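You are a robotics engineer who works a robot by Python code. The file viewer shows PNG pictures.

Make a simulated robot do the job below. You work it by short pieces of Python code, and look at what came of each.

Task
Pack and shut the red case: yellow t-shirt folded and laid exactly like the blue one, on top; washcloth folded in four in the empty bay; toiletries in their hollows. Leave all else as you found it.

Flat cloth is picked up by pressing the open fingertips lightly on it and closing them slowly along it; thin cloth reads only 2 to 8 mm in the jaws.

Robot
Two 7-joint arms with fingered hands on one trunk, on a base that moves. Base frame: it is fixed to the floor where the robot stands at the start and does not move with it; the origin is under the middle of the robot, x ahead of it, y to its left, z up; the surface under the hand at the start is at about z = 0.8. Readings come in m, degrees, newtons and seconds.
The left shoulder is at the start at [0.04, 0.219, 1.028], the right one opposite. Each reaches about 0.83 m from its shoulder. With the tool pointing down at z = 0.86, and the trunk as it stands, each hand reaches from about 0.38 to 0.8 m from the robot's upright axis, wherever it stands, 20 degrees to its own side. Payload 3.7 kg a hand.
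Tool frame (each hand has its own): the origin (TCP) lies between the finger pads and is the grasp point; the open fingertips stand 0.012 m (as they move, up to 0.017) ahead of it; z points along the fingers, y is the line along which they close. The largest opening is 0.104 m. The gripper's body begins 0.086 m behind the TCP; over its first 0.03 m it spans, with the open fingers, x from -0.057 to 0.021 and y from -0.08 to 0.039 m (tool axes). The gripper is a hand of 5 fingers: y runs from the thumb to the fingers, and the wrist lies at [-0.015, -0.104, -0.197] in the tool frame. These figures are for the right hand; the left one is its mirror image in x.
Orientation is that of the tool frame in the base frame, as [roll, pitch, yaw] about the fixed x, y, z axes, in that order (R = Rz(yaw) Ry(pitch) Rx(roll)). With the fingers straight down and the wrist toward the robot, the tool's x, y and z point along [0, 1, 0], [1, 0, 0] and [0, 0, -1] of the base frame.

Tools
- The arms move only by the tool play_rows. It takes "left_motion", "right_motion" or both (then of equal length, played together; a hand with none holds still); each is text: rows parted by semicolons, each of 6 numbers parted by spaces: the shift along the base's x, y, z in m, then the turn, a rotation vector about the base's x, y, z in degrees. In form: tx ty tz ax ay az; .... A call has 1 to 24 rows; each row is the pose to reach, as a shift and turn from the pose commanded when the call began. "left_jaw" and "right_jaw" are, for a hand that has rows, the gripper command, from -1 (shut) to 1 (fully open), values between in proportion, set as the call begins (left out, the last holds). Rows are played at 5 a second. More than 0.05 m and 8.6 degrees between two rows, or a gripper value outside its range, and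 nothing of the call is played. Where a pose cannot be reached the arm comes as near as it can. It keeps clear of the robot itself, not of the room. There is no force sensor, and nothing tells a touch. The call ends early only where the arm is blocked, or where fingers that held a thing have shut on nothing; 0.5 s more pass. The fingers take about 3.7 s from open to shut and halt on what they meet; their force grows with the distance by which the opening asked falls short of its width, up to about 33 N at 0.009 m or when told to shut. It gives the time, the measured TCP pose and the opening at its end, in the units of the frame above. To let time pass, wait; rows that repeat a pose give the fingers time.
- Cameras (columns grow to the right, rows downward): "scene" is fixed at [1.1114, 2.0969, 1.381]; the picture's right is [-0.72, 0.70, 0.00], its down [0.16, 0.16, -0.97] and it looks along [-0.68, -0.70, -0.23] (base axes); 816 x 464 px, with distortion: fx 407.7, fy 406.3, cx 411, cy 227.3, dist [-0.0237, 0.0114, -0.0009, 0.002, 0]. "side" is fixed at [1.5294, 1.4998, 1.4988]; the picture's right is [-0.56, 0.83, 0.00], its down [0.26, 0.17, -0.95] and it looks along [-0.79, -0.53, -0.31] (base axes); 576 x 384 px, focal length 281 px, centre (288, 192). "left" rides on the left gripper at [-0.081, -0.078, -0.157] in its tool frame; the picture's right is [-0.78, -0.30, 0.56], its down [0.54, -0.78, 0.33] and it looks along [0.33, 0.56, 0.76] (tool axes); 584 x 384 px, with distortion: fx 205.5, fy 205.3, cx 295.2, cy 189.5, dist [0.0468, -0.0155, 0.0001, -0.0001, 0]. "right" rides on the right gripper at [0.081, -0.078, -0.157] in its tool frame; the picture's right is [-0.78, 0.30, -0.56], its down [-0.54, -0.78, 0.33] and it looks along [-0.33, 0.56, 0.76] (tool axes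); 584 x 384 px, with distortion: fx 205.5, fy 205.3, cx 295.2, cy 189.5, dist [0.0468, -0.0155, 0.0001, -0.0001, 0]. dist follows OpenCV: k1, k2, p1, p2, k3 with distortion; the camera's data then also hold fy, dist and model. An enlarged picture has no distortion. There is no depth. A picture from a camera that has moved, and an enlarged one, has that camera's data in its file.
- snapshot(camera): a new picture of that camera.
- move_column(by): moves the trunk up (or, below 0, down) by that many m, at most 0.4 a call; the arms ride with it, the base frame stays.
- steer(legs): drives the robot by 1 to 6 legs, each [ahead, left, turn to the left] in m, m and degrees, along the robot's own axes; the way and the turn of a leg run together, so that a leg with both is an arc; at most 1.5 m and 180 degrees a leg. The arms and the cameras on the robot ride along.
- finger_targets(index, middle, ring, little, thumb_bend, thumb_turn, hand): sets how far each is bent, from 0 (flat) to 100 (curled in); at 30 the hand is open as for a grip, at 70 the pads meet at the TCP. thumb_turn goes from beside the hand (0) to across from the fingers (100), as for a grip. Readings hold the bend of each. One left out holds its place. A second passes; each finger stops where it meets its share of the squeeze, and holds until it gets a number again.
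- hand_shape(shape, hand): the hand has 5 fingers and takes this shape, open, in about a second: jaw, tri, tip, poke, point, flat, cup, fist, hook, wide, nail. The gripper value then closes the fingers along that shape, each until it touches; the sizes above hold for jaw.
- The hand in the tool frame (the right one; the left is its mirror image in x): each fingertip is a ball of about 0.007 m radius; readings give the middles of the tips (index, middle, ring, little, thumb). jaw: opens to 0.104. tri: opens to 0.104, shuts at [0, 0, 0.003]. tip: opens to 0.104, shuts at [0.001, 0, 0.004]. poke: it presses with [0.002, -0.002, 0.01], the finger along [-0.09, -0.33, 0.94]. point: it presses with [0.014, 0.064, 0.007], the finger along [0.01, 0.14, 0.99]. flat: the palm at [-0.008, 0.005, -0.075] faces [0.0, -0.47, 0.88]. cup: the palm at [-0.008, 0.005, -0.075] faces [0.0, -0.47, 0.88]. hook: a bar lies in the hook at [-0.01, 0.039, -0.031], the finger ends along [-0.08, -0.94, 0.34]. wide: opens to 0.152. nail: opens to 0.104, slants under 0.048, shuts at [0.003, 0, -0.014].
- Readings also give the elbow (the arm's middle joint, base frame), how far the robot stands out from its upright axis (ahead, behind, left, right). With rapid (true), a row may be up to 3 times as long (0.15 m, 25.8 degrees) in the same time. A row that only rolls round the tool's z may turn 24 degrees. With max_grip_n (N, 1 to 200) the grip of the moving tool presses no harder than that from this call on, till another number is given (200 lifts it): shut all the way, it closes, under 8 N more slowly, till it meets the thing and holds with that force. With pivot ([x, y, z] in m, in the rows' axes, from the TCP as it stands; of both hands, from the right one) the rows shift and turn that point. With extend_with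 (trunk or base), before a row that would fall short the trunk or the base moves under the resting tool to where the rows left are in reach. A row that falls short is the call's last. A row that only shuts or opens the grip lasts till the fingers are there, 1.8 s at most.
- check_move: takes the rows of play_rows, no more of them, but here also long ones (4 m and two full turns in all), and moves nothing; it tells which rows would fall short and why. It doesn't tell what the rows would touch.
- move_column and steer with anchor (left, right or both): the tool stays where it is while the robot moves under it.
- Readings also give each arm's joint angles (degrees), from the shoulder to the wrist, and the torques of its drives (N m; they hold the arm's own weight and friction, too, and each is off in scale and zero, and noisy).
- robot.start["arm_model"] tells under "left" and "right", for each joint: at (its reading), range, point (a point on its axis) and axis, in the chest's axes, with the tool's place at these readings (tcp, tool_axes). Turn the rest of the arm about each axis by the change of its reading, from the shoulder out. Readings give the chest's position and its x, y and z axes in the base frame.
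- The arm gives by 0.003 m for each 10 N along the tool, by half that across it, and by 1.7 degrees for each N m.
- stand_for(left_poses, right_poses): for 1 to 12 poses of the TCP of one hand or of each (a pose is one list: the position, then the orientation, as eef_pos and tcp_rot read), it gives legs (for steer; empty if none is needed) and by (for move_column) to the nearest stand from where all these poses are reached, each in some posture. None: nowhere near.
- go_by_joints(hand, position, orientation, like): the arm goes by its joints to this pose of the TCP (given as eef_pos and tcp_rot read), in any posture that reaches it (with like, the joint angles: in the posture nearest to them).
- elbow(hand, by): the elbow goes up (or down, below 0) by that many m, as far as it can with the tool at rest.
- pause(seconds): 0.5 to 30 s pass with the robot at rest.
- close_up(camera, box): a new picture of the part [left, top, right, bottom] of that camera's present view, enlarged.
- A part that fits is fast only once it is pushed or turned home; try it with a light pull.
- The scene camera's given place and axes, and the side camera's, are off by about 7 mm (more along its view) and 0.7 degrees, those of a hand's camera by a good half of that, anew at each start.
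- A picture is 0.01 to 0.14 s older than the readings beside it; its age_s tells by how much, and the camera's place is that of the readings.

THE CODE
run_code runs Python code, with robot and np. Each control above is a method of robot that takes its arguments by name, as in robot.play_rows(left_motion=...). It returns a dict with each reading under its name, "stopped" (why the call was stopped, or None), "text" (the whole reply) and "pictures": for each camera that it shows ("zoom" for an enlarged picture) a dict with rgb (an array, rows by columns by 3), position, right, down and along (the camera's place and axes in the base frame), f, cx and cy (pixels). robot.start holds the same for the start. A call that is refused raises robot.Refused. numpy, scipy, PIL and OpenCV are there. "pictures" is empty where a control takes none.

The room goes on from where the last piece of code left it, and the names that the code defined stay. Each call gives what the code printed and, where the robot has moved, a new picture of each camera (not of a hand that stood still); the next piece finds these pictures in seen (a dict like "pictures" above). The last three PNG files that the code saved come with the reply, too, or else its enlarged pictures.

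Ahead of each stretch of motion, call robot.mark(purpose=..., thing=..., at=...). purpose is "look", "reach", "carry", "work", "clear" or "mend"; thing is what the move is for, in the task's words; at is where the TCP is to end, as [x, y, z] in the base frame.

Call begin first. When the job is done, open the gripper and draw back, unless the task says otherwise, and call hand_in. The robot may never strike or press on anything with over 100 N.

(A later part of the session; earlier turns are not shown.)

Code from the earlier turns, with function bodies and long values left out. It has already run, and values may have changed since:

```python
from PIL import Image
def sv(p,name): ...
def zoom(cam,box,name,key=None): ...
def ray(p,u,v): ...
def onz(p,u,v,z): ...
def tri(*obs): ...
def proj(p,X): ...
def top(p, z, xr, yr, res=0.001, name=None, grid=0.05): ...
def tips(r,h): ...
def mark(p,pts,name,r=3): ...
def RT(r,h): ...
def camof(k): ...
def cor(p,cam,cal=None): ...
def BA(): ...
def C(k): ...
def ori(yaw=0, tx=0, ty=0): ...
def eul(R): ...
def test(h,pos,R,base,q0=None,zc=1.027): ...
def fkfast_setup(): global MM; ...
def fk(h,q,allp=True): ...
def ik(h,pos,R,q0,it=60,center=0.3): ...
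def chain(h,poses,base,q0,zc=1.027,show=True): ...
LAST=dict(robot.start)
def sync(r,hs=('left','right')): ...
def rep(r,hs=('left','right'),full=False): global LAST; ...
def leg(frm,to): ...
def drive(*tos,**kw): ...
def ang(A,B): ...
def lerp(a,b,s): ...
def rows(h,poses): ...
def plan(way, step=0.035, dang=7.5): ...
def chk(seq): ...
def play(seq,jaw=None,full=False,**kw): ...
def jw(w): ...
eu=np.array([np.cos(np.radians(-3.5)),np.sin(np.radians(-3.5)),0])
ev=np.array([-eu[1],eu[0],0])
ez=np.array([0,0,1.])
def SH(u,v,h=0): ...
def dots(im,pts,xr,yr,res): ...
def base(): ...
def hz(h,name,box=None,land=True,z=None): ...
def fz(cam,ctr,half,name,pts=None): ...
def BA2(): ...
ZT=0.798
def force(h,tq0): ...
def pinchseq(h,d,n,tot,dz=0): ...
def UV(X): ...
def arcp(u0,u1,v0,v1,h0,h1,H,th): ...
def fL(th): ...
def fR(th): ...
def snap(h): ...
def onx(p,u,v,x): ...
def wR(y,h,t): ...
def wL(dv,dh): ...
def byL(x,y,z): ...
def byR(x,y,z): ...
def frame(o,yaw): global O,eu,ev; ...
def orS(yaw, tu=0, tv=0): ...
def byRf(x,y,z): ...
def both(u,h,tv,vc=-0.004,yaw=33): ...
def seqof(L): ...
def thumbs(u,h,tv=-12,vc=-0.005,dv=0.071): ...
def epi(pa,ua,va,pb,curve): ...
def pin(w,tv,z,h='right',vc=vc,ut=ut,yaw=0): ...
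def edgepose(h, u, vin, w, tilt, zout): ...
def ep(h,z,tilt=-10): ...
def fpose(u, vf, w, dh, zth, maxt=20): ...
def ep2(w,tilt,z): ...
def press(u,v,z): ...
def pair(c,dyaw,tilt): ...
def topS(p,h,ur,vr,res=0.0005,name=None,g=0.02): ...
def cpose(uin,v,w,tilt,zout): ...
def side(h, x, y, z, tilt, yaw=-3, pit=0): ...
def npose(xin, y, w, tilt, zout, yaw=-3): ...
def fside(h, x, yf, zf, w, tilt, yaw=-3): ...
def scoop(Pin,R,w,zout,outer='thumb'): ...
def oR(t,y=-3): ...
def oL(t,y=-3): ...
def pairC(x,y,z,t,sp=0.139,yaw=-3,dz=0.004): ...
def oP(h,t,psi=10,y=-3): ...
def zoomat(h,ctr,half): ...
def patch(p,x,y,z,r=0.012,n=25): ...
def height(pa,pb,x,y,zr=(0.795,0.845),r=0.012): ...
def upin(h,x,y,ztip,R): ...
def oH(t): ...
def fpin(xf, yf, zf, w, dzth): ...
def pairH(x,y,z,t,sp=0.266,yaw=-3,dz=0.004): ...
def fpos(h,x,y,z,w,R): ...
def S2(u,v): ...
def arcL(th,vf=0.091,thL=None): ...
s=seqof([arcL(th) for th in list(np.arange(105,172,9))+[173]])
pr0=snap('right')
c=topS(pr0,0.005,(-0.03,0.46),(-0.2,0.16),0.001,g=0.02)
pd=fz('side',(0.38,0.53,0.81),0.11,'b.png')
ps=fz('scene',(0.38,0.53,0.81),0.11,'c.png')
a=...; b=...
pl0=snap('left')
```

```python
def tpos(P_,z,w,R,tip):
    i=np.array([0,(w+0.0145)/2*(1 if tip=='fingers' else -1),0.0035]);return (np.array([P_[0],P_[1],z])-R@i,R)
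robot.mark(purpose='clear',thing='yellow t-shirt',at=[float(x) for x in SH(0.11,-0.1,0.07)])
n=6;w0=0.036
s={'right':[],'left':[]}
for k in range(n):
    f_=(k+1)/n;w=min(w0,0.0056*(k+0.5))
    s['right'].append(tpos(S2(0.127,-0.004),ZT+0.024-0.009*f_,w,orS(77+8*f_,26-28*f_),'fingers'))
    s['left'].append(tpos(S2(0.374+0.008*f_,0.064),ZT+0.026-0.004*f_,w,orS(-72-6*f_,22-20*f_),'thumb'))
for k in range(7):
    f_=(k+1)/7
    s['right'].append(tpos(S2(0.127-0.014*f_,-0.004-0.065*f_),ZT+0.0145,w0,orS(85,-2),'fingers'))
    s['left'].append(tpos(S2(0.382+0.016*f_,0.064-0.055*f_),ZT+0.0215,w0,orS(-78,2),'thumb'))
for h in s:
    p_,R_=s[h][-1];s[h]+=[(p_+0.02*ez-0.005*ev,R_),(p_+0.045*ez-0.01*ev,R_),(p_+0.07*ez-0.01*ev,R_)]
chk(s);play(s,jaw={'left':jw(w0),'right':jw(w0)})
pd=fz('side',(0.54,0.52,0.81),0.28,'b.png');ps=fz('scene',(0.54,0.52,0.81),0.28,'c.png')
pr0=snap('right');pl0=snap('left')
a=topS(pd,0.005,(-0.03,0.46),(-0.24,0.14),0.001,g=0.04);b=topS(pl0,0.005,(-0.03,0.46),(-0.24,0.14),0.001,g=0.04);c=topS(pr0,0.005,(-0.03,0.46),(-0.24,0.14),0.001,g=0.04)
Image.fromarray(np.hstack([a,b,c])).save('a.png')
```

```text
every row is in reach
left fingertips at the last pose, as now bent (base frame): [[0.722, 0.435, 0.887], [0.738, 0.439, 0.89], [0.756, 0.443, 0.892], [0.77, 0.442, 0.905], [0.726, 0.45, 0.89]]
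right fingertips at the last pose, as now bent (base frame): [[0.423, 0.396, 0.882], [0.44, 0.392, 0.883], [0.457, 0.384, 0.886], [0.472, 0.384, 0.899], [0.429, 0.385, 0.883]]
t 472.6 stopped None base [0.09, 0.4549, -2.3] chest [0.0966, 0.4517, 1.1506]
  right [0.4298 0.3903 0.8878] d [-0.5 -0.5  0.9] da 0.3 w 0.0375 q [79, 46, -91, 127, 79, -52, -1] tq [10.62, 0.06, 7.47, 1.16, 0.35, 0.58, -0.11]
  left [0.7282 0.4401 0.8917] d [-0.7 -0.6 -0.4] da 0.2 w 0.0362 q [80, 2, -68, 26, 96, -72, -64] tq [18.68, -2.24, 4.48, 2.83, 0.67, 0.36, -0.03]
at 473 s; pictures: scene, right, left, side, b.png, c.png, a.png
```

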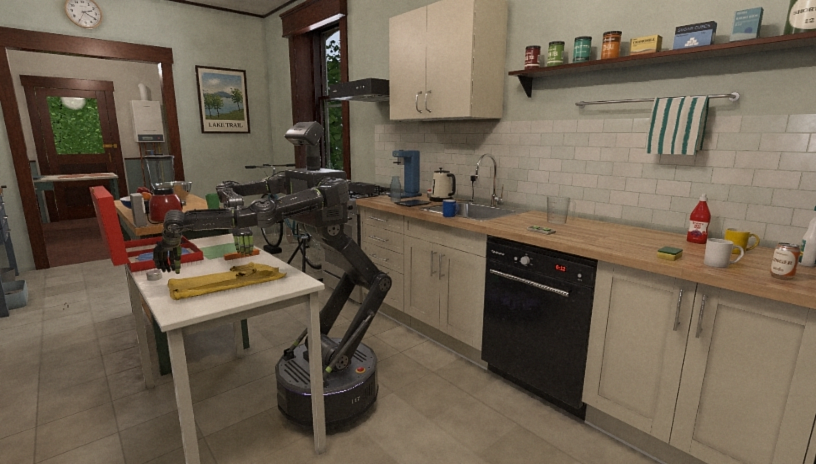

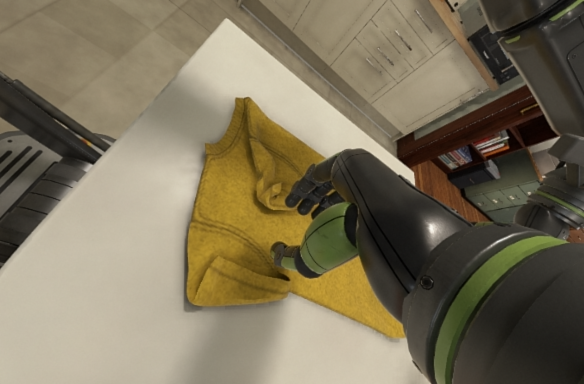

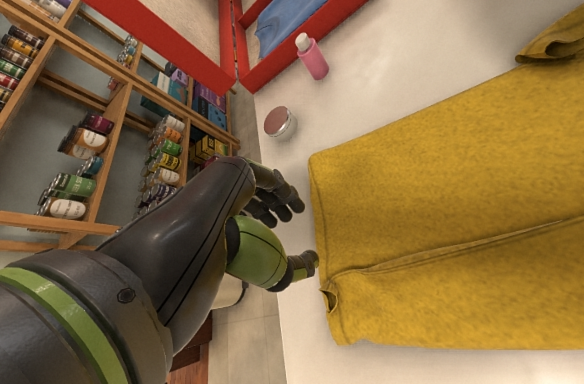

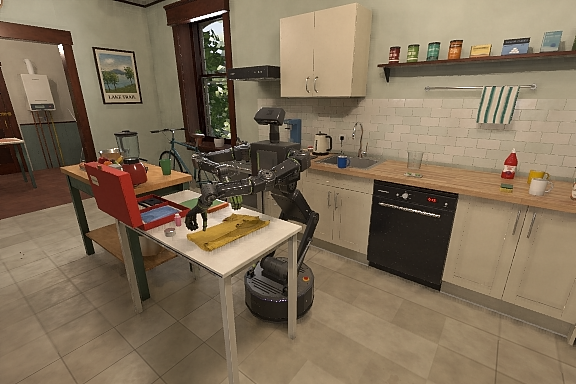

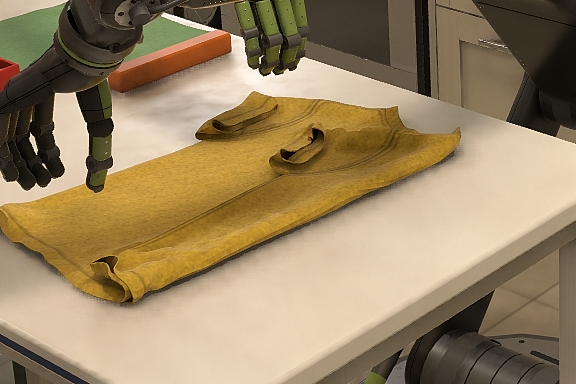

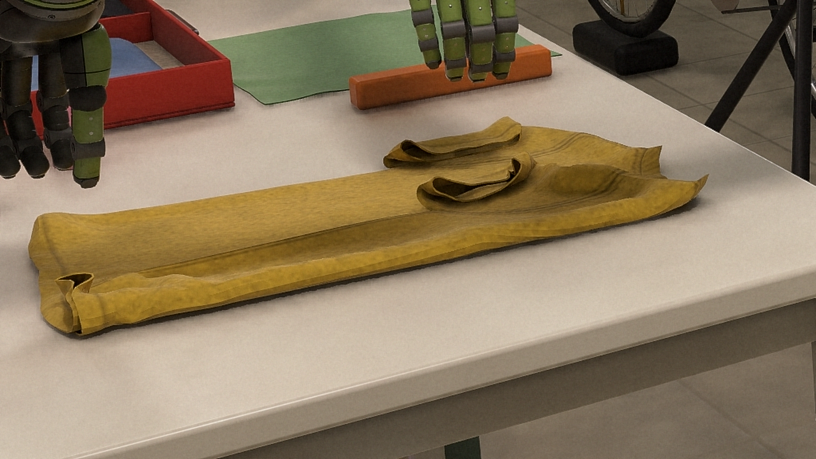

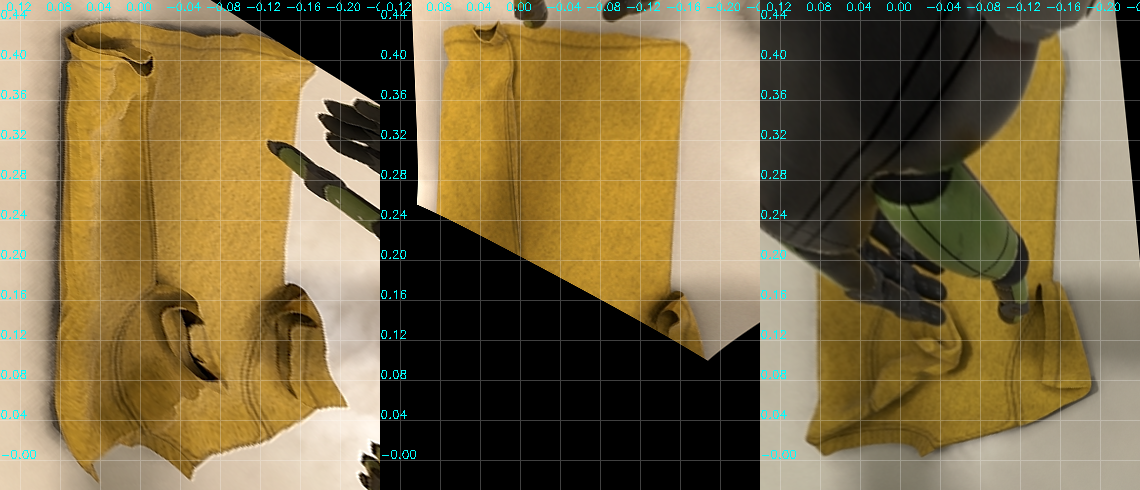

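```python
w0=0.036
Rl=orS(-82,3)
A0=tpos(S2(0.112,0.012),0.85,w0,Rl,'fingers');A=tpos(S2(0.112,0.006),0.8235,w0,Rl,'fingers');B=tpos(S2(0.112,-0.06),0.8215,w0,Rl,'fingers')
Cc=tpos(S2(0.115,-0.105),0.817,w0,orS(-76,3),'fingers');D=tpos(S2(0.145,-0.228),0.817,w0,orS(-76,3),'fingers')
Rh=(SH(0.385,-0.165,0.075),orS(72,8))
robot.mark(purpose='reach',thing='yellow t-shirt',at=[float(x) for x in D[0]])
s=plan({'left':[(np.array([0.66,0.55,0.905]),orS(-80,0)),(np.array([0.52,0.56,0.895]),Rl),A0],'right':[(np.array([0.47,0.30,0.915]),orS(80,2)),(np.array([0.60,0.285,0.92]),orS(75,5)),Rh]},step=0.04);chk(s);play(s)
s=plan({'left':[A,B,Cc,D,(D[0]+0.025*ez-0.004*ev,D[1])]},step=[0.012,0.012,0.012,0.011,0.013]);chk(s);play(s)
pd=fz('side',(0.50,0.40,0.81),0.28,'b.png');ps=fz('scene',(0.50,0.40,0.81),0.28,'c.png')
pr0=snap('right');pl0=snap('left')
a=topS(pd,0.005,(-0.03,0.46),(-0.28,0.12),0.001,g=0.04);b=topS(pl0,0.005,(-0.03,0.46),(-0.28,0.12),0.001,g=0.04);c=topS(pr0,0.005,(-0.03,0.46),(-0.28,0.12),0.001,g=0.04)
Image.fromarray(np.hstack([a,b,c])).save('a.png')
```

```text
every row is in reach
left fingertips at the last pose, as now bent (base frame): [[0.436, 0.505, 0.85], [0.453, 0.506, 0.85], [0.47, 0.507, 0.854], [0.485, 0.504, 0.866], [0.44, 0.557, 0.854]]
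right fingertips at the last pose, as now bent (base frame): [[0.701, 0.329, 0.873], [0.717, 0.323, 0.872], [0.732, 0.315, 0.876], [0.746, 0.309, 0.887], [0.687, 0.28, 0.867]]
t 476.0 stopped None base [0.09, 0.455, -2.3] chest [0.0963, 0.4525, 1.15]
  left [0.4415 0.5306 0.8546] d [-0.  -0.6 -0.2] da 0.4 w 0.0362 q [60, 51, -74, 124, 79, -61, -18] tq [10.25, 0.32, 6.91, 2.7, 0.15, 0.8, -0.04]
  right [0.6969 0.3034 0.8732] d [-0.5 -0.5  0.2] da 0.3 w 0.0375 q [75, 32, -79, 59, 114, -57, -54] tq [16.84, 0.42, 7.11, 1.75, 0.94, 0.29, 0.0]
every row is in reach
left fingertips at the last pose, as now bent (base frame): [[0.445, 0.259, 0.842], [0.462, 0.261, 0.842], [0.479, 0.264, 0.846], [0.494, 0.262, 0.858], [0.444, 0.31, 0.846]]
t 483.0 stopped None base [0.09, 0.455, -2.3] chest [0.0964, 0.451, 1.1495]
  left [0.4476 0.2844 0.8465] d [-0.7 -0.5 -0.3] da 0.2 w 0.0362 q [62, 5, -79, 98, 57, -68, 8] tq [13.22, -5.1, 7.53, 3.39, -0.04, 0.73, -0.01]
at 483 s; pictures: scene, right, left, side, b.png, c.png, a.png
```

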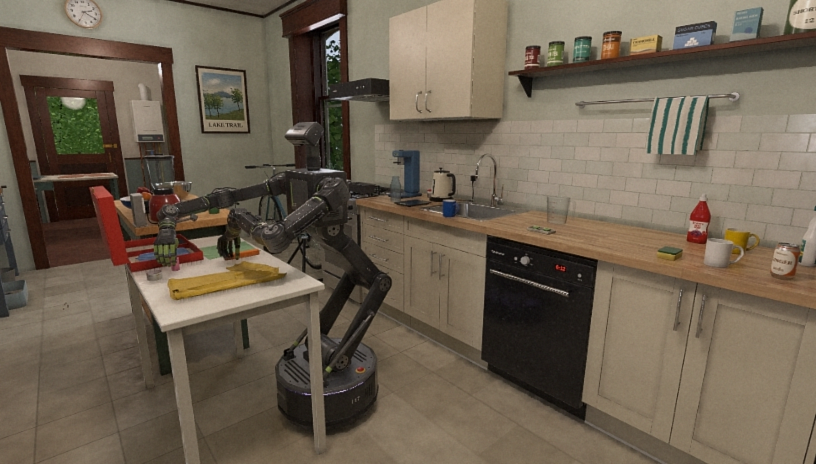

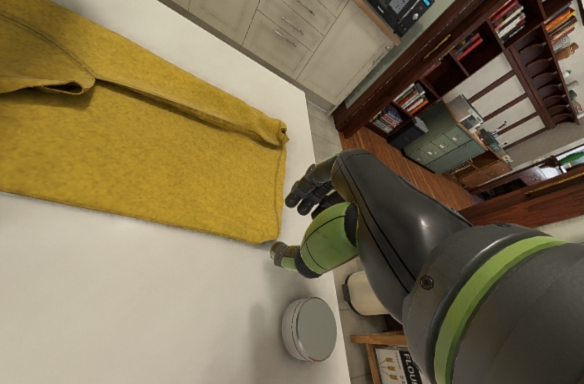

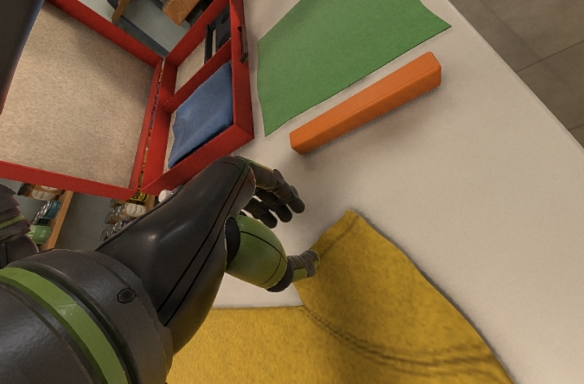

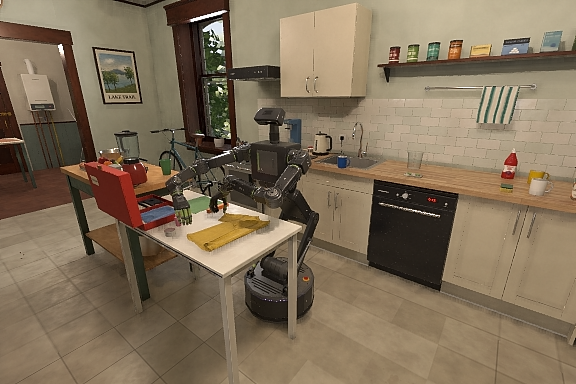

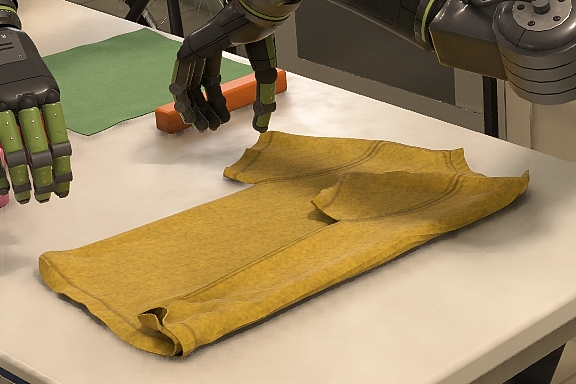

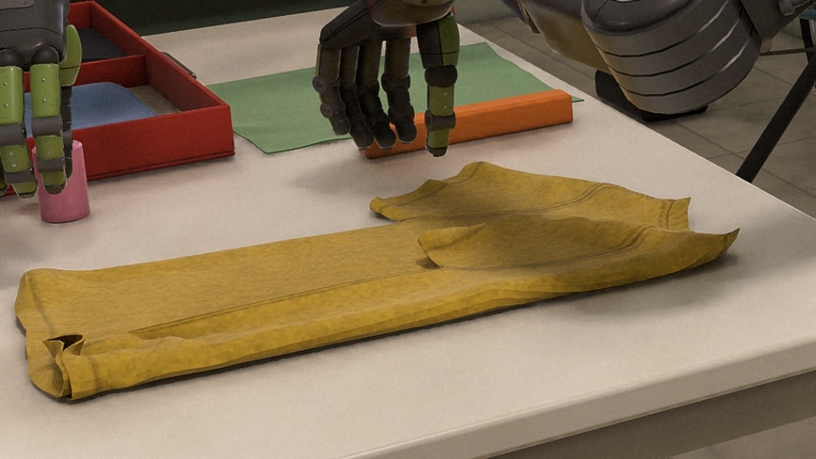

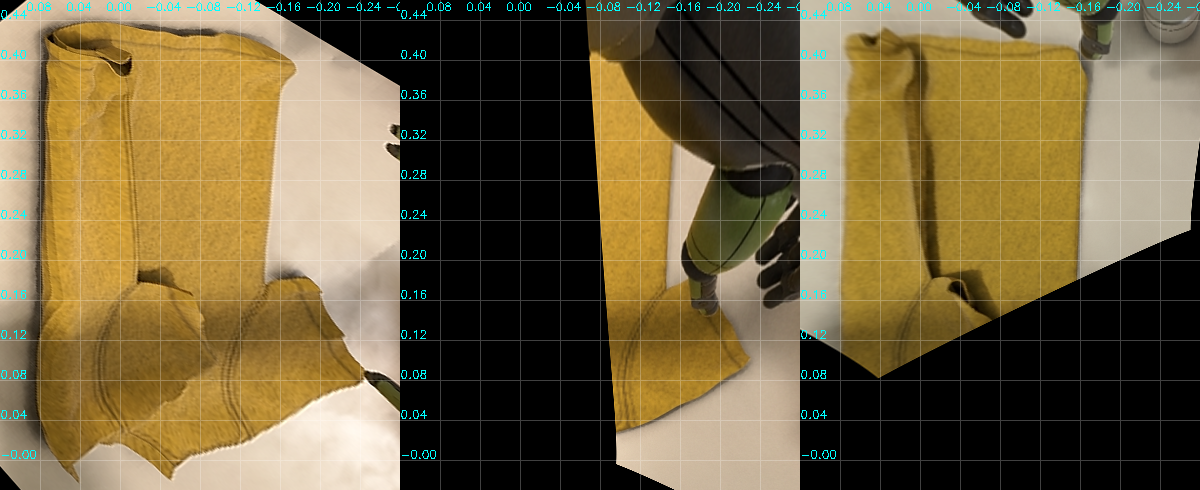

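```python
w0=0.04
PL=S2(0.108,-0.182);PR=S2(0.380,-0.125)
Lw=scoop(PL,orS(-78,2),w0,0.8065,'fingers');Rw=scoop(PR,orS(72,3),w0,0.7995,'thumb')
def arcR(th,vl=-0.091,vr=-0.098):
    c,s_=np.cos(np.radians(th)),np.sin(np.radians(th))
    return {'left':(SH(0.108,vl-0.099*c,0.019+0.082*s_+0.004*th/180),orS(-78,10-36*th/180)),'right':(SH(0.379,vr-0.034*c,0.012+0.032*s_+0.003*th/180),orS(72,12-32*th/180))}
robot.mark(purpose='reach',thing='yellow t-shirt',at=[float(x) for x in Lw[0]])
s=plan({'right':[(Rw[0]+0.025*ez,Rw[1]),Rw],'left':[(Lw[0]+0.018*ez,Lw[1]),Lw]},step=[0.02,0.009])
a=seqof([arcR(th) for th in (30,90,140,175)]);chk({h:s[h]+a[h] for h in s})
play(s,jaw={'left':jw(w0),'right':jw(w0)})
print(tips(LAST,'right'),tips(LAST,'left'))
pl=hz('left','a.png',box=[235,160,375,300]);pr=hz('right','b.png',box=[210,160,350,300])
```

```text
every row is in reach
left fingertips at the last pose, as now bent (base frame): [[0.434, 0.477, 0.836], [0.451, 0.478, 0.834], [0.468, 0.482, 0.836], [0.484, 0.485, 0.847], [0.434, 0.524, 0.815]]
right fingertips at the last pose, as now bent (base frame): [[0.705, 0.427, 0.804], [0.721, 0.421, 0.805], [0.736, 0.416, 0.811], [0.75, 0.415, 0.823], [0.69, 0.381, 0.821]]
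t 484.6 stopped None base [0.09, 0.4549, -2.3] chest [0.0953, 0.4512, 1.1508]
  right [0.6855 0.3172 0.8083] d [ 0.1 -1.8  3.9] da 0.1 w 0.0408 q [71, 28, -84, 59, 109, -51, -52] tq [14.61, 0.19, 5.43, 0.93, 0.51, 0.04, -0.12]
  left [0.4219 0.2851 0.8125] d [-1.2 -1.2  1.6] da 0.2 w 0.04 q [57, 6, -82, 100, 53, -64, 8] tq [11.67, -4.28, 6.46, 3.44, 0.13, 0.59, -0.09]
[[0.6911 0.3448 0.8059]
 [0.7064 0.3376 0.806 ]
 [0.7213 0.331  0.8093]
 [0.7355 0.3267 0.8212]
 [0.6741 0.2924 0.8035]] [[0.4191 0.2574 0.8069]
 [0.4367 0.2598 0.8085]
 [0.4525 0.2617 0.8115]
 [0.4672 0.2607 0.8234]
 [0.4187 0.3126 0.8107]]
at 485 s; pictures: scene, right, left, side, a.png, b.png
```

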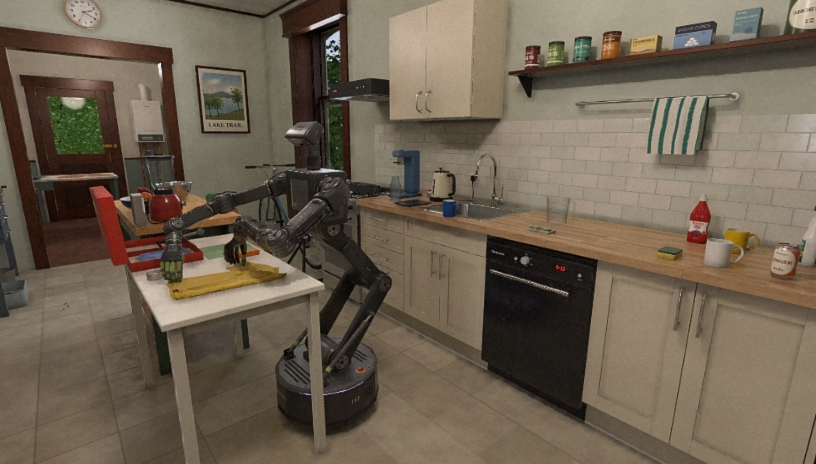

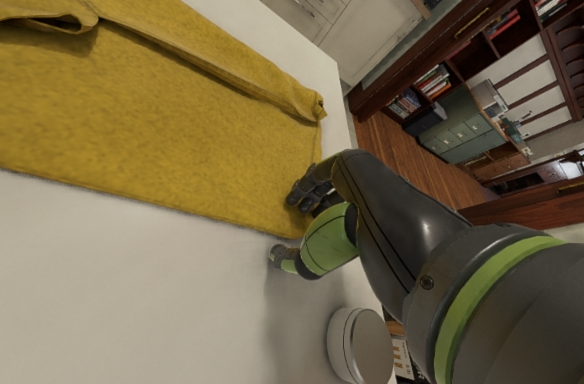

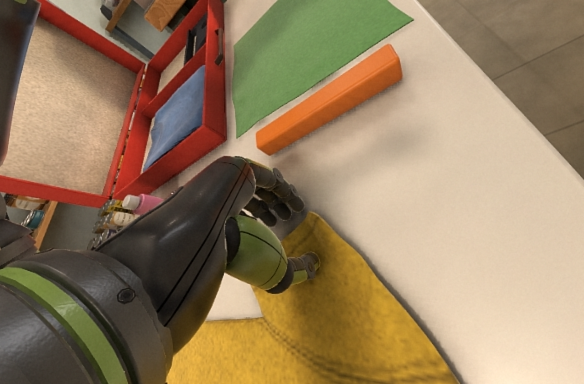

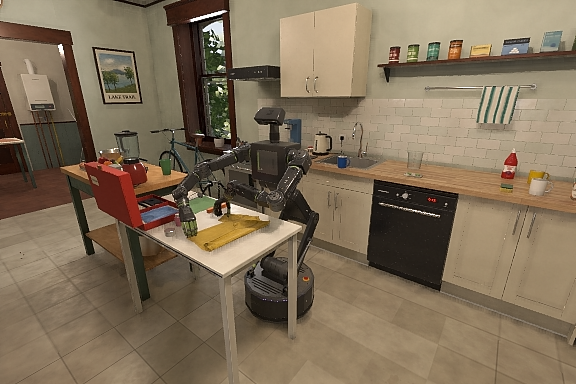

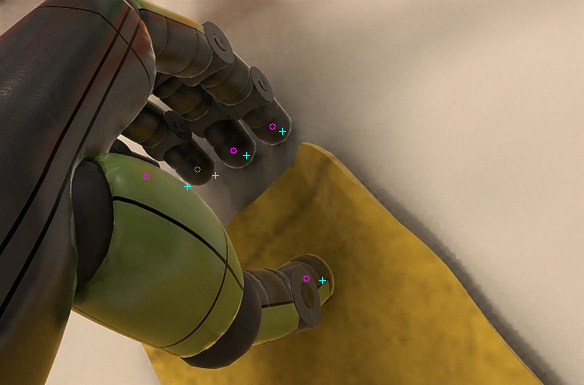

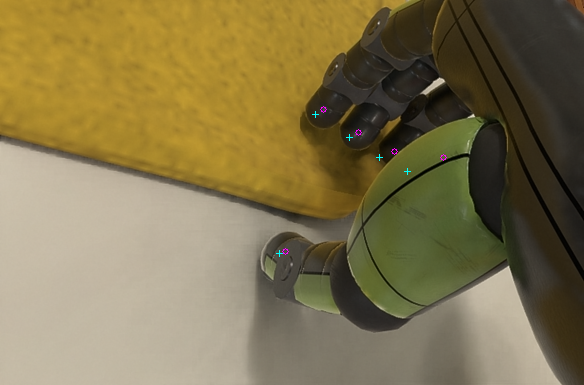

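```python
n=7
def tl(w,dz): return np.degrees(np.arcsin(dz/(w+0.0145)))
ws=[max(0,w0-0.0056*(k+0.3)) for k in range(n+3)]
s={'left':[scoop(PL,orS(-78,tl(w,0.0022+0.0008*(1-w/w0))),w,0.8052,'fingers') for w in ws],
   'right':[scoop(PR,orS(72,tl(w,0.003)),w,0.8008,'thumb') for w in ws]}
play(s,jaw={'right':-1,'left':-1})
robot.mark(purpose='work',thing='yellow t-shirt',at=[float(x) for x in arcR(180)['left'][0]])
s=seqof([arcR(th) for th in np.arange(7,100,9)]);play(s,full=True)
pd=fz('side',(0.54,0.43,0.83),0.28,'b.png');ps=fz('scene',(0.54,0.43,0.83),0.28,'c.png')
```

```text
t 487.0 stopped None base [0.09, 0.455, -2.3] chest [0.0955, 0.4511, 1.1497]
  left [0.4203 0.3044 0.8132] d [-0.5 -1.3  3.1] da 0.2 w 0.0 q [61, 4, -84, 99, 55, -73, 11] tq [10.83, -3.6, 4.91, 2.58, -0.02, -0.15, -0.07]
  right [0.6938 0.3347 0.8084] d [ 0.5 -2.2  2.7] da 0.2 w 0.0 q [67, 27, -76, 54, 115, -51, -61] tq [13.78, 0.46, 5.59, 1.6, 0.57, 0.17, -0.13]
t 490.0 stopped None base [0.09, 0.455, -2.3] chest [0.0966, 0.4524, 1.1501]
  left [0.4296 0.4159 0.9007] d [-0.3 -0.2  0.2] da 0.1 w 0.0 q [56, 36, -68, 124, 70, -60, -1] tq [11.18, -0.66, 6.76, 3.21, 0.0, 0.94, -0.02]
    bend [68.0, 71.0, 72.0, 72.0, 70.0, 100.0] tips [[-0.0071, 0.0061, 0.0053], [0.0109, 0.0003, 0.0047], [0.0285, -0.0002, 0.001], [0.0436, 0.0029, -0.0123], [-0.0003, -0.0054, 0.0037]] elbow [0.376, 0.8311, 1.008]
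  right [0.6984 0.3735 0.8436] d [ 0.1 -1.8  0.2] da 0.4 w 0.0 q [80, 19, -90, 57, 102, -54, -38] tq [17.42, 0.19, 7.77, 0.88, 0.65, 0.48, -0.08]
    bend [67.0, 72.0, 72.0, 72.0, 70.0, 100.0] tips [[0.0067, 0.0059, 0.0046], [-0.0108, -0.0006, 0.0038], [-0.0269, -0.0015, -0.0002], [-0.0429, 0.0019, -0.0132], [0.0009, -0.0067, 0.0037]] elbow [0.4229, 0.1361, 1.0961]
at 490 s; pictures: scene, right, left, side, b.png, c.png
```

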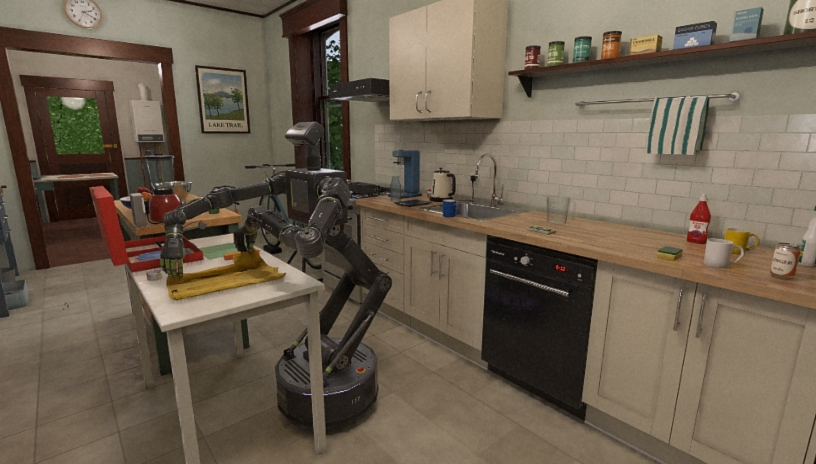

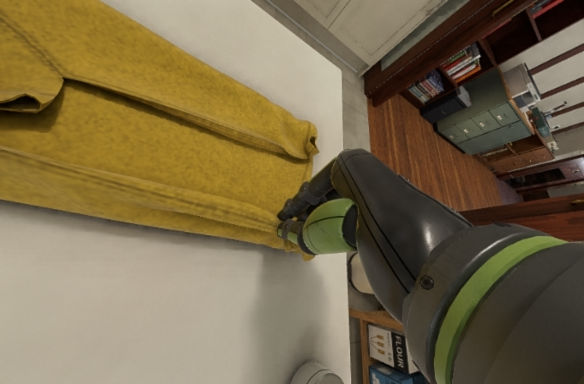

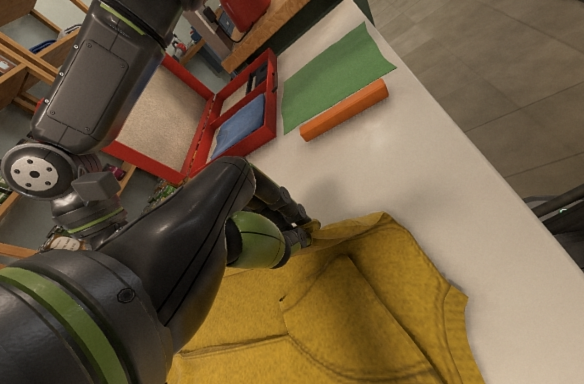

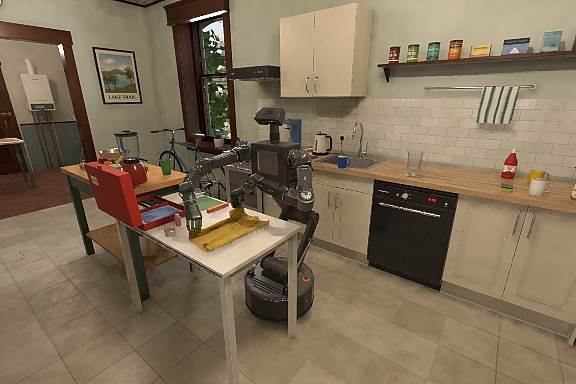

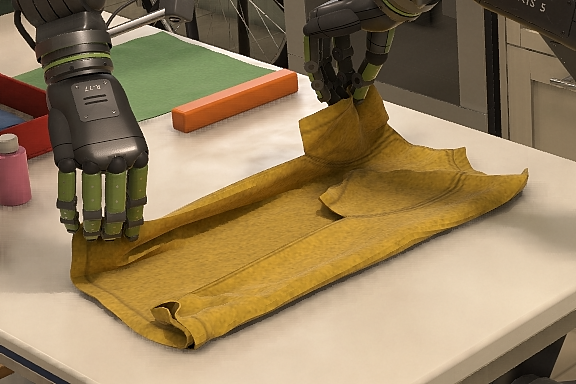

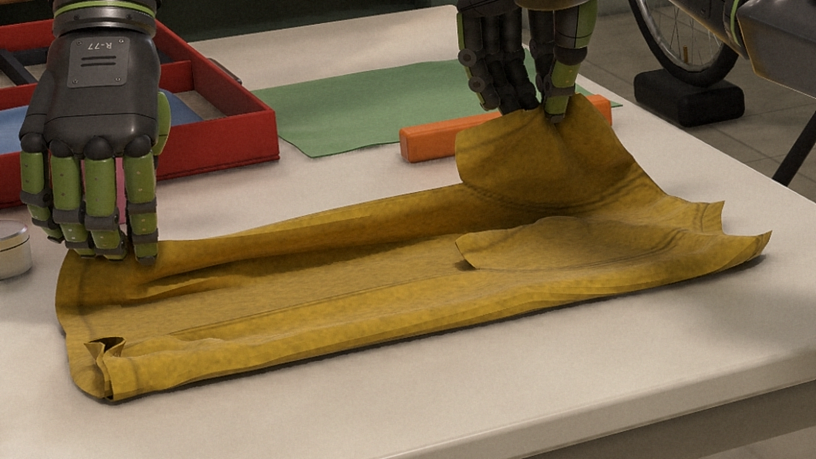

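```python
s=seqof([arcR(th) for th in list(np.arange(106,170,9))+[172]]);chk(s);play(s)
pd=fz('side',(0.54,0.47,0.81),0.28,'b.png');ps=fz('scene',(0.54,0.47,0.81),0.28,'c.png')
pr0=snap('right');pl0=snap('left')
a=topS(pd,0.005,(-0.03,0.46),(-0.2,0.14),0.001,g=0.04);b=topS(pl0,0.008,(-0.03,0.46),(-0.2,0.14),0.001,g=0.04);c=topS(pr0,0.006,(-0.03,0.46),(-0.2,0.14),0.001,g=0.04)
Image.fromarray(np.hstack([a,b,c])).save('a.png')
```

```text
every row is in reach
left fingertips at the last pose, as now bent (base frame): [[0.431, 0.493, 0.831], [0.448, 0.499, 0.828], [0.465, 0.503, 0.829], [0.481, 0.508, 0.841], [0.437, 0.505, 0.828]]
right fingertips at the last pose, as now bent (base frame): [[0.696, 0.41, 0.81], [0.711, 0.398, 0.815], [0.725, 0.393, 0.821], [0.741, 0.393, 0.834], [0.697, 0.398, 0.816]]
t 493.3 stopped None base [0.09, 0.455, -2.3] chest [0.0961, 0.4538, 1.15]
  left [0.4371 0.5014 0.8325] d [-1.1 -0.3  0.3] da 0.1 w 0.0 q [35, 55, -61, 117, 100, -38, -47] tq [9.25, 2.65, 6.36, 4.51, 0.49, 0.72, 0.01]
  right [0.7012 0.4046 0.8174] d [ 0.1 -0.   0.1] da 0.2 w 0.0 q [81, 5, -97, 44, 94, -59, -33] tq [18.73, -0.67, 5.96, 0.15, 0.43, 0.32, -0.06]
at 493 s; pictures: scene, right, left, side, b.png, c.png, a.png
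```

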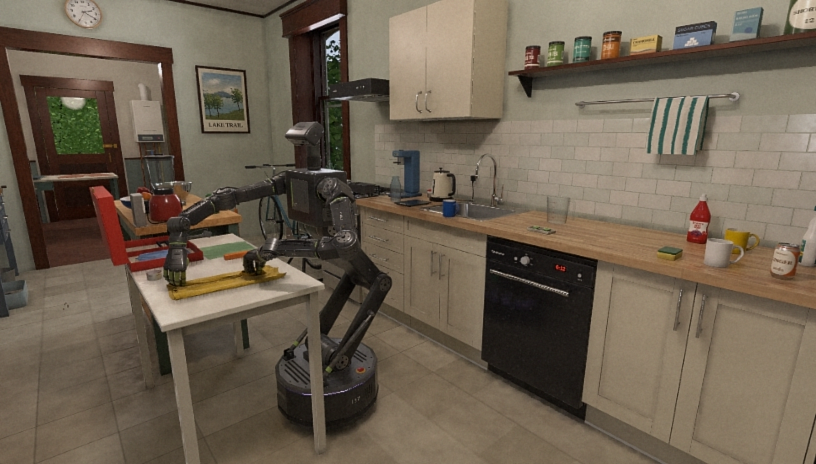

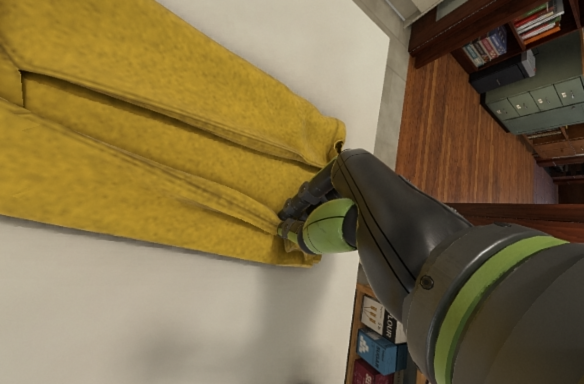

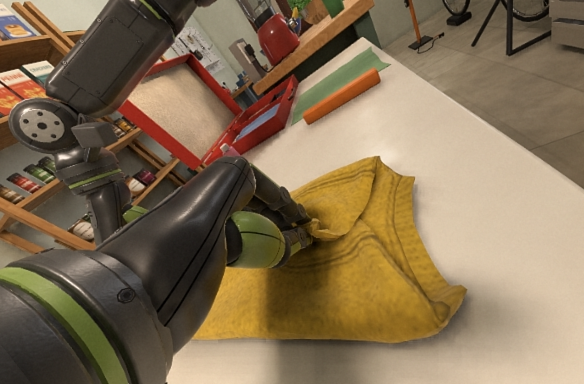

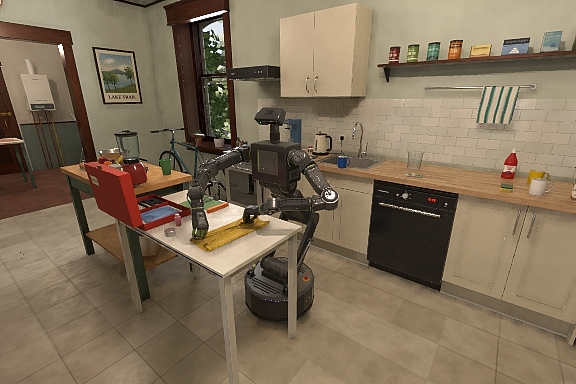

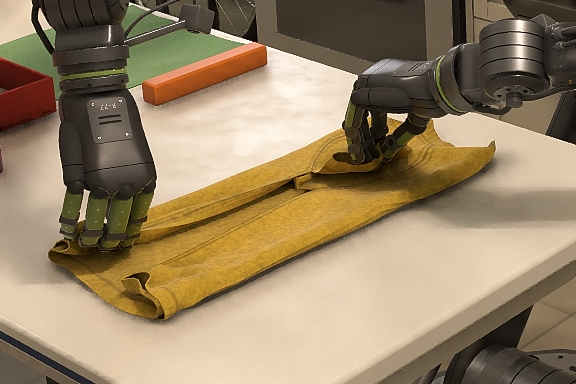

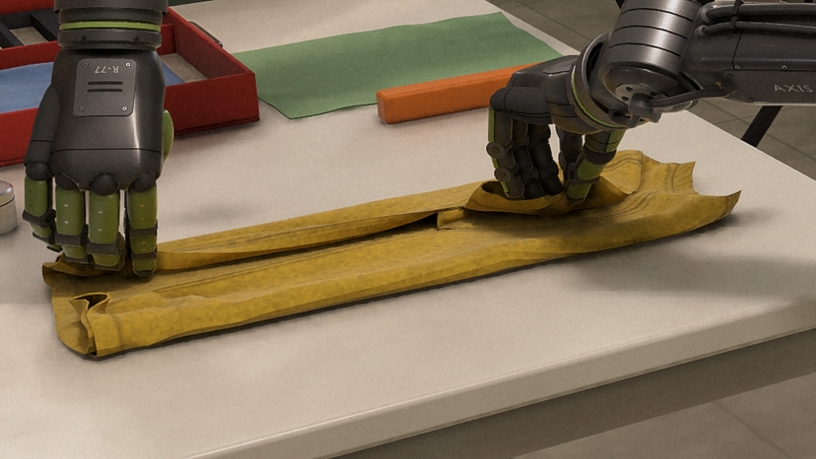

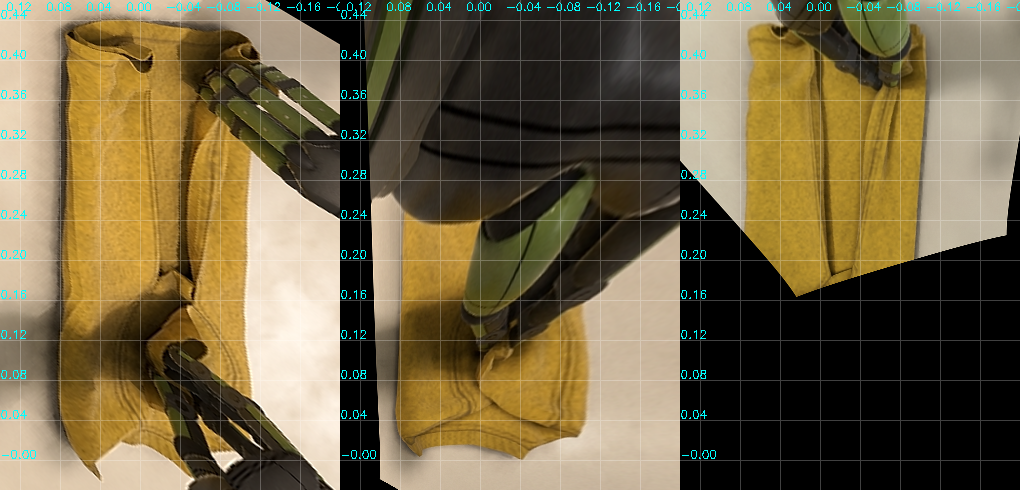

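```python
s=plan({'left':[(SH(0.108,0.018,0.03),orS(-78,-26))],'right':[(SH(0.379,-0.052,0.018),orS(72,-20))]},step=0.006);play(s)
robot.mark(purpose='clear',thing='yellow t-shirt',at=[float(x) for x in SH(0.11,0.1,0.08)])
n=6;w0=0.036
s={'right':[],'left':[]}
for k in range(n):
    f_=(k+1)/n;w=min(w0,0.0056*(k+0.5))
    s['left'].append(tpos(S2(0.109,0.010),ZT+0.031-0.004*f_,w,orS(-78-4*f_,-26+28*f_),'fingers'))
    s['right'].append(tpos(S2(0.379+0.006*f_,-0.060),ZT+0.019-0.005*f_,w,orS(72,-20+16*f_),'thumb'))
for k in range(6):
    f_=(k+1)/6
    s['left'].append(tpos(S2(0.109,0.010+0.055*f_),ZT+0.027,w0,orS(-82,2),'fingers'))
    s['right'].append(tpos(S2(0.385+0.006*f_,-0.060+0.042*f_),ZT+0.014,w0,orS(72,-4-14*f_),'thumb'))
for h in s:
    p_,R_=s[h][-1];s[h]+=[(p_+0.02*ez+0.004*ev,R_),(p_+0.045*ez+0.004*ev-0.01*eu,R_),(p_+0.07*ez-0.025*eu,R_)]
s['right'][n:n+6]=[tpos(S2(0.385+0.006*(k+1)/6,-0.060+0.042*(k+1)/6),ZT+0.014,w0,orS(72,-4+min(1,(k+1)/2)*14),'thumb') for k in range(6)]
p_,R_=s['right'][n+5];s['right'][n+6:]=[(p_+0.02*ez+0.004*ev,R_),(p_+0.045*ez-0.01*eu,R_),(p_+0.07*ez-0.025*eu-0.01*ev,R_)]
chk(s);play(s,jaw={'left':jw(w0),'right':jw(w0)})
pd=fz('side',(0.54,0.47,0.81),0.28,'b.png');ps=fz('scene',(0.54,0.47,0.81),0.28,'c.png')
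pr0=snap('right');pl0=snap('left')
a=topS(pd,0.008,(-0.03,0.46),(-0.2,0.14),0.001,g=0.04);b=topS(pl0,0.008,(-0.03,0.46),(-0.2,0.14),0.001,g=0.04);c=topS(pr0,0.006,(-0.03,0.46),(-0.2,0.14),0.001,g=0.04)
Image.fromarray(np.hstack([a,b,c])).save('a.png')
```

```text
t 494.5 stopped None base [0.09, 0.4549, -2.3] chest [0.096, 0.454, 1.15]
  left [0.4379 0.512  0.8286] d [-1.3 -0.6  0.6] da 0.3 w 0.0 q [33, 56, -59, 116, 106, -39, -54] tq [8.89, 3.1, 6.64, 3.93, 0.66, 0.47, -0.08]
  right [0.7018 0.4171 0.8159] d [-0.5  0.2 -0.1] da 0.1 w 0.0 q [81, 2, -97, 41, 94, -60, -33] tq [18.16, -0.73, 5.92, 0.37, 0.39, 0.38, -0.01]
every row is in reach
left fingertips at the last pose, as now bent (base frame): [[0.411, 0.579, 0.895], [0.429, 0.586, 0.895], [0.446, 0.587, 0.899], [0.461, 0.586, 0.912], [0.418, 0.592, 0.897]]
right fingertips at the last pose, as now bent (base frame): [[0.697, 0.472, 0.886], [0.711, 0.459, 0.885], [0.725, 0.452, 0.888], [0.741, 0.446, 0.901], [0.698, 0.46, 0.886]]
t 498.6 stopped None base [0.09, 0.455, -2.3] chest [0.096, 0.4536, 1.151]
  right [0.7004 0.4634 0.8899] d [-1.2 -0.8  0.3] da 0.1 w 0.0375 q [78, 14, -83, 56, 108, -48, -39] tq [17.97, -0.23, 6.84, 1.15, 0.68, 0.51, -0.09]
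  left [0.4179 0.5865 0.8993] d [-0.8 -0.2 -0.1] da 0.2 w 0.0362 q [56, 64, -62, 132, 90, -64, -24] tq [9.09, 1.77, 6.71, 1.76, 0.31, 0.72, -0.08]
at 499 s; pictures: scene, right, left, side, b.png, c.png, a.png
```

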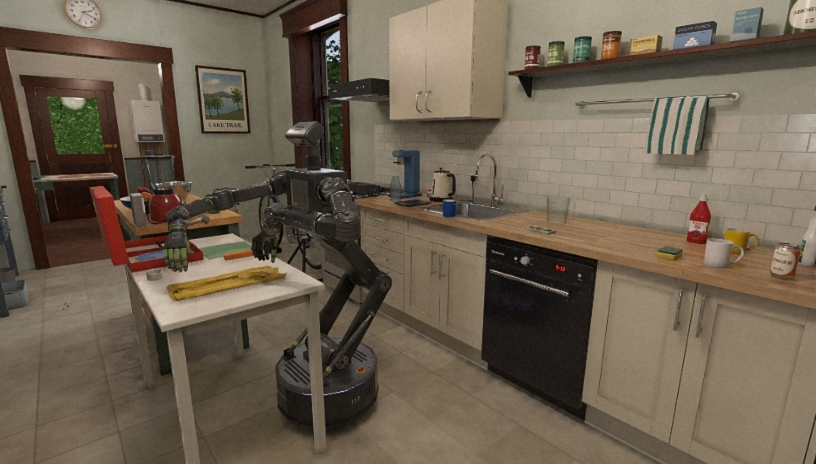

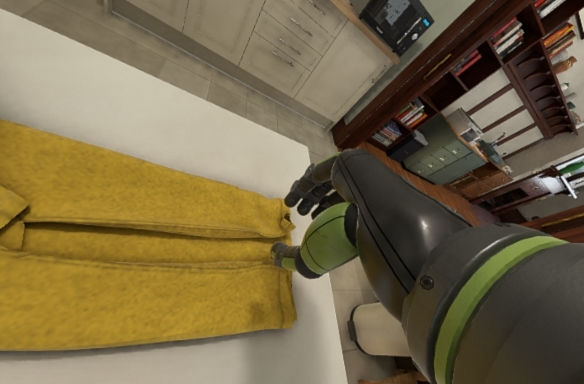

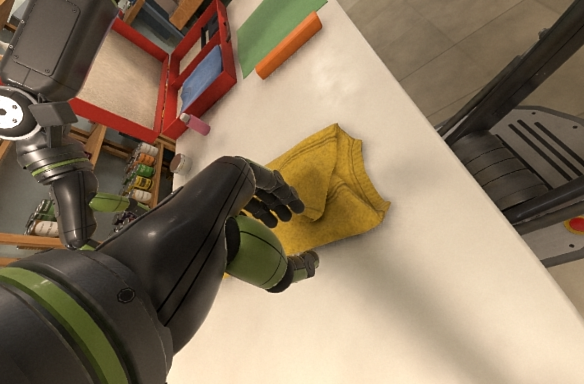

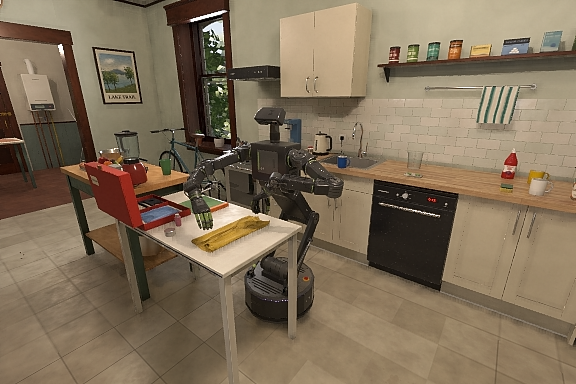

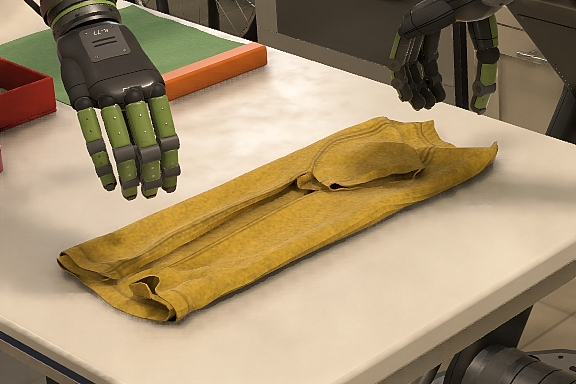

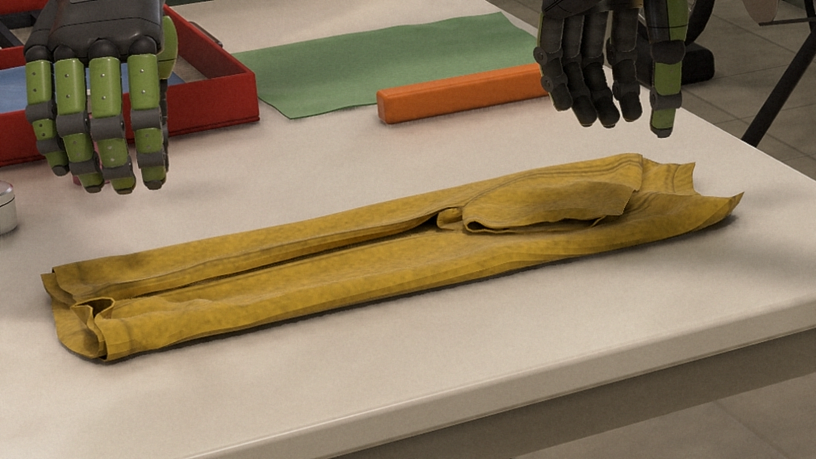

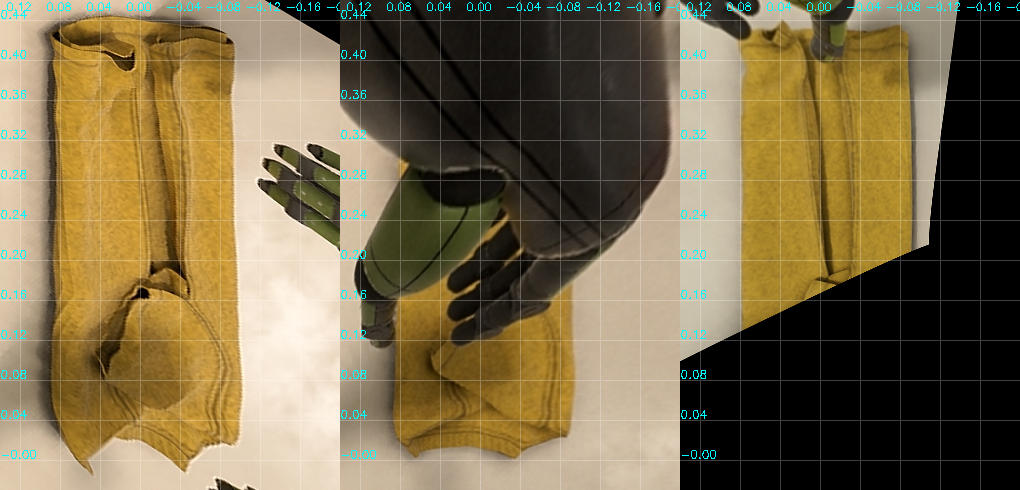

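```python
YW=-5.5
w0=0.046;PR=S2(0.056,-0.067);PL=S2(0.052,0.054)
Rw=scoop(PR,oR(-10,YW),w0,0.85);Lw=scoop(PL,oL(-10,YW),w0,0.855)
robot.mark(purpose='reach',thing='yellow t-shirt',at=[float(x) for x in Rw[0]])
r=drive((-0.06,0.50,-5))
s=plan({'right':[(np.array([0.47,0.43,0.89]),ori(45,4,-4)),Rw],'left':[(np.array([0.32,0.61,0.89]),ori(-60,-2,-5)),Lw]},step=0.03);chk(s);play(s,jaw={'left':jw(w0),'right':jw(w0)})
pr=hz('right','a.png',box=[170,110,400,300])
pl=hz('left','b.png',box=[190,110,420,300])
a=topS(pr,0.008,(-0.04,0.2),(-0.14,0.12),0.0005);b=topS(pl,0.008,(-0.04,0.2),(-0.14,0.12),0.0005)
Image.fromarray(np.hstack([a,b])).save('c.png')
```

```text
legs [[-0.1526, 0.0354, -2.7]]
t 500.6 stopped None base [-0.0574, 0.5011, -4.6] chest [-0.0542, 0.5001, 1.1509]
  left [0.2736 0.6177 0.8995] d [0. 0. 0.] da 0.0 w 0.0362 q [56, 64, -62, 132, 90, -64, -24] tq [9.47, 1.73, 6.49, 1.82, 0.34, 0.63, -0.06]
  right [0.5506 0.4816 0.8903] d [0. 0. 0.] da 0.0 w 0.0375 q [78, 14, -83, 56, 108, -48, -39] tq [17.51, -1.15, 7.43, 1.36, 0.91, 0.35, -0.07]
every row is in reach
left fingertips at the last pose, as now bent (base frame): [[0.38, 0.552, 0.862], [0.39, 0.566, 0.864], [0.398, 0.579, 0.869], [0.408, 0.59, 0.883], [0.343, 0.587, 0.856]]
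right fingertips at the last pose, as now bent (base frame): [[0.373, 0.436, 0.857], [0.38, 0.421, 0.858], [0.387, 0.407, 0.864], [0.392, 0.393, 0.877], [0.33, 0.409, 0.85]]
t 503.6 stopped None base [-0.0574, 0.501, -4.6] chest [-0.0546, 0.4987, 1.1507]
  right [0.3523 0.4203 0.8576] d [ 0.5  0.4 -0.3] da 0.1 w 0.0454 q [74, 38, -99, 129, 24, -70, 71] tq [10.91, -0.44, 7.34, 1.39, -0.47, 0.0, -0.09]
  left [0.3624 0.5705 0.8635] d [-0.  -1.3  0.6] da 0.2 w 0.0448 q [43, 49, -62, 133, 27, -70, 43] tq [10.06, 1.28, 6.46, 3.78, -0.57, 0.64, -0.04]
at 504 s; pictures: scene, right, left, side, a.png, b.png, c.png
```

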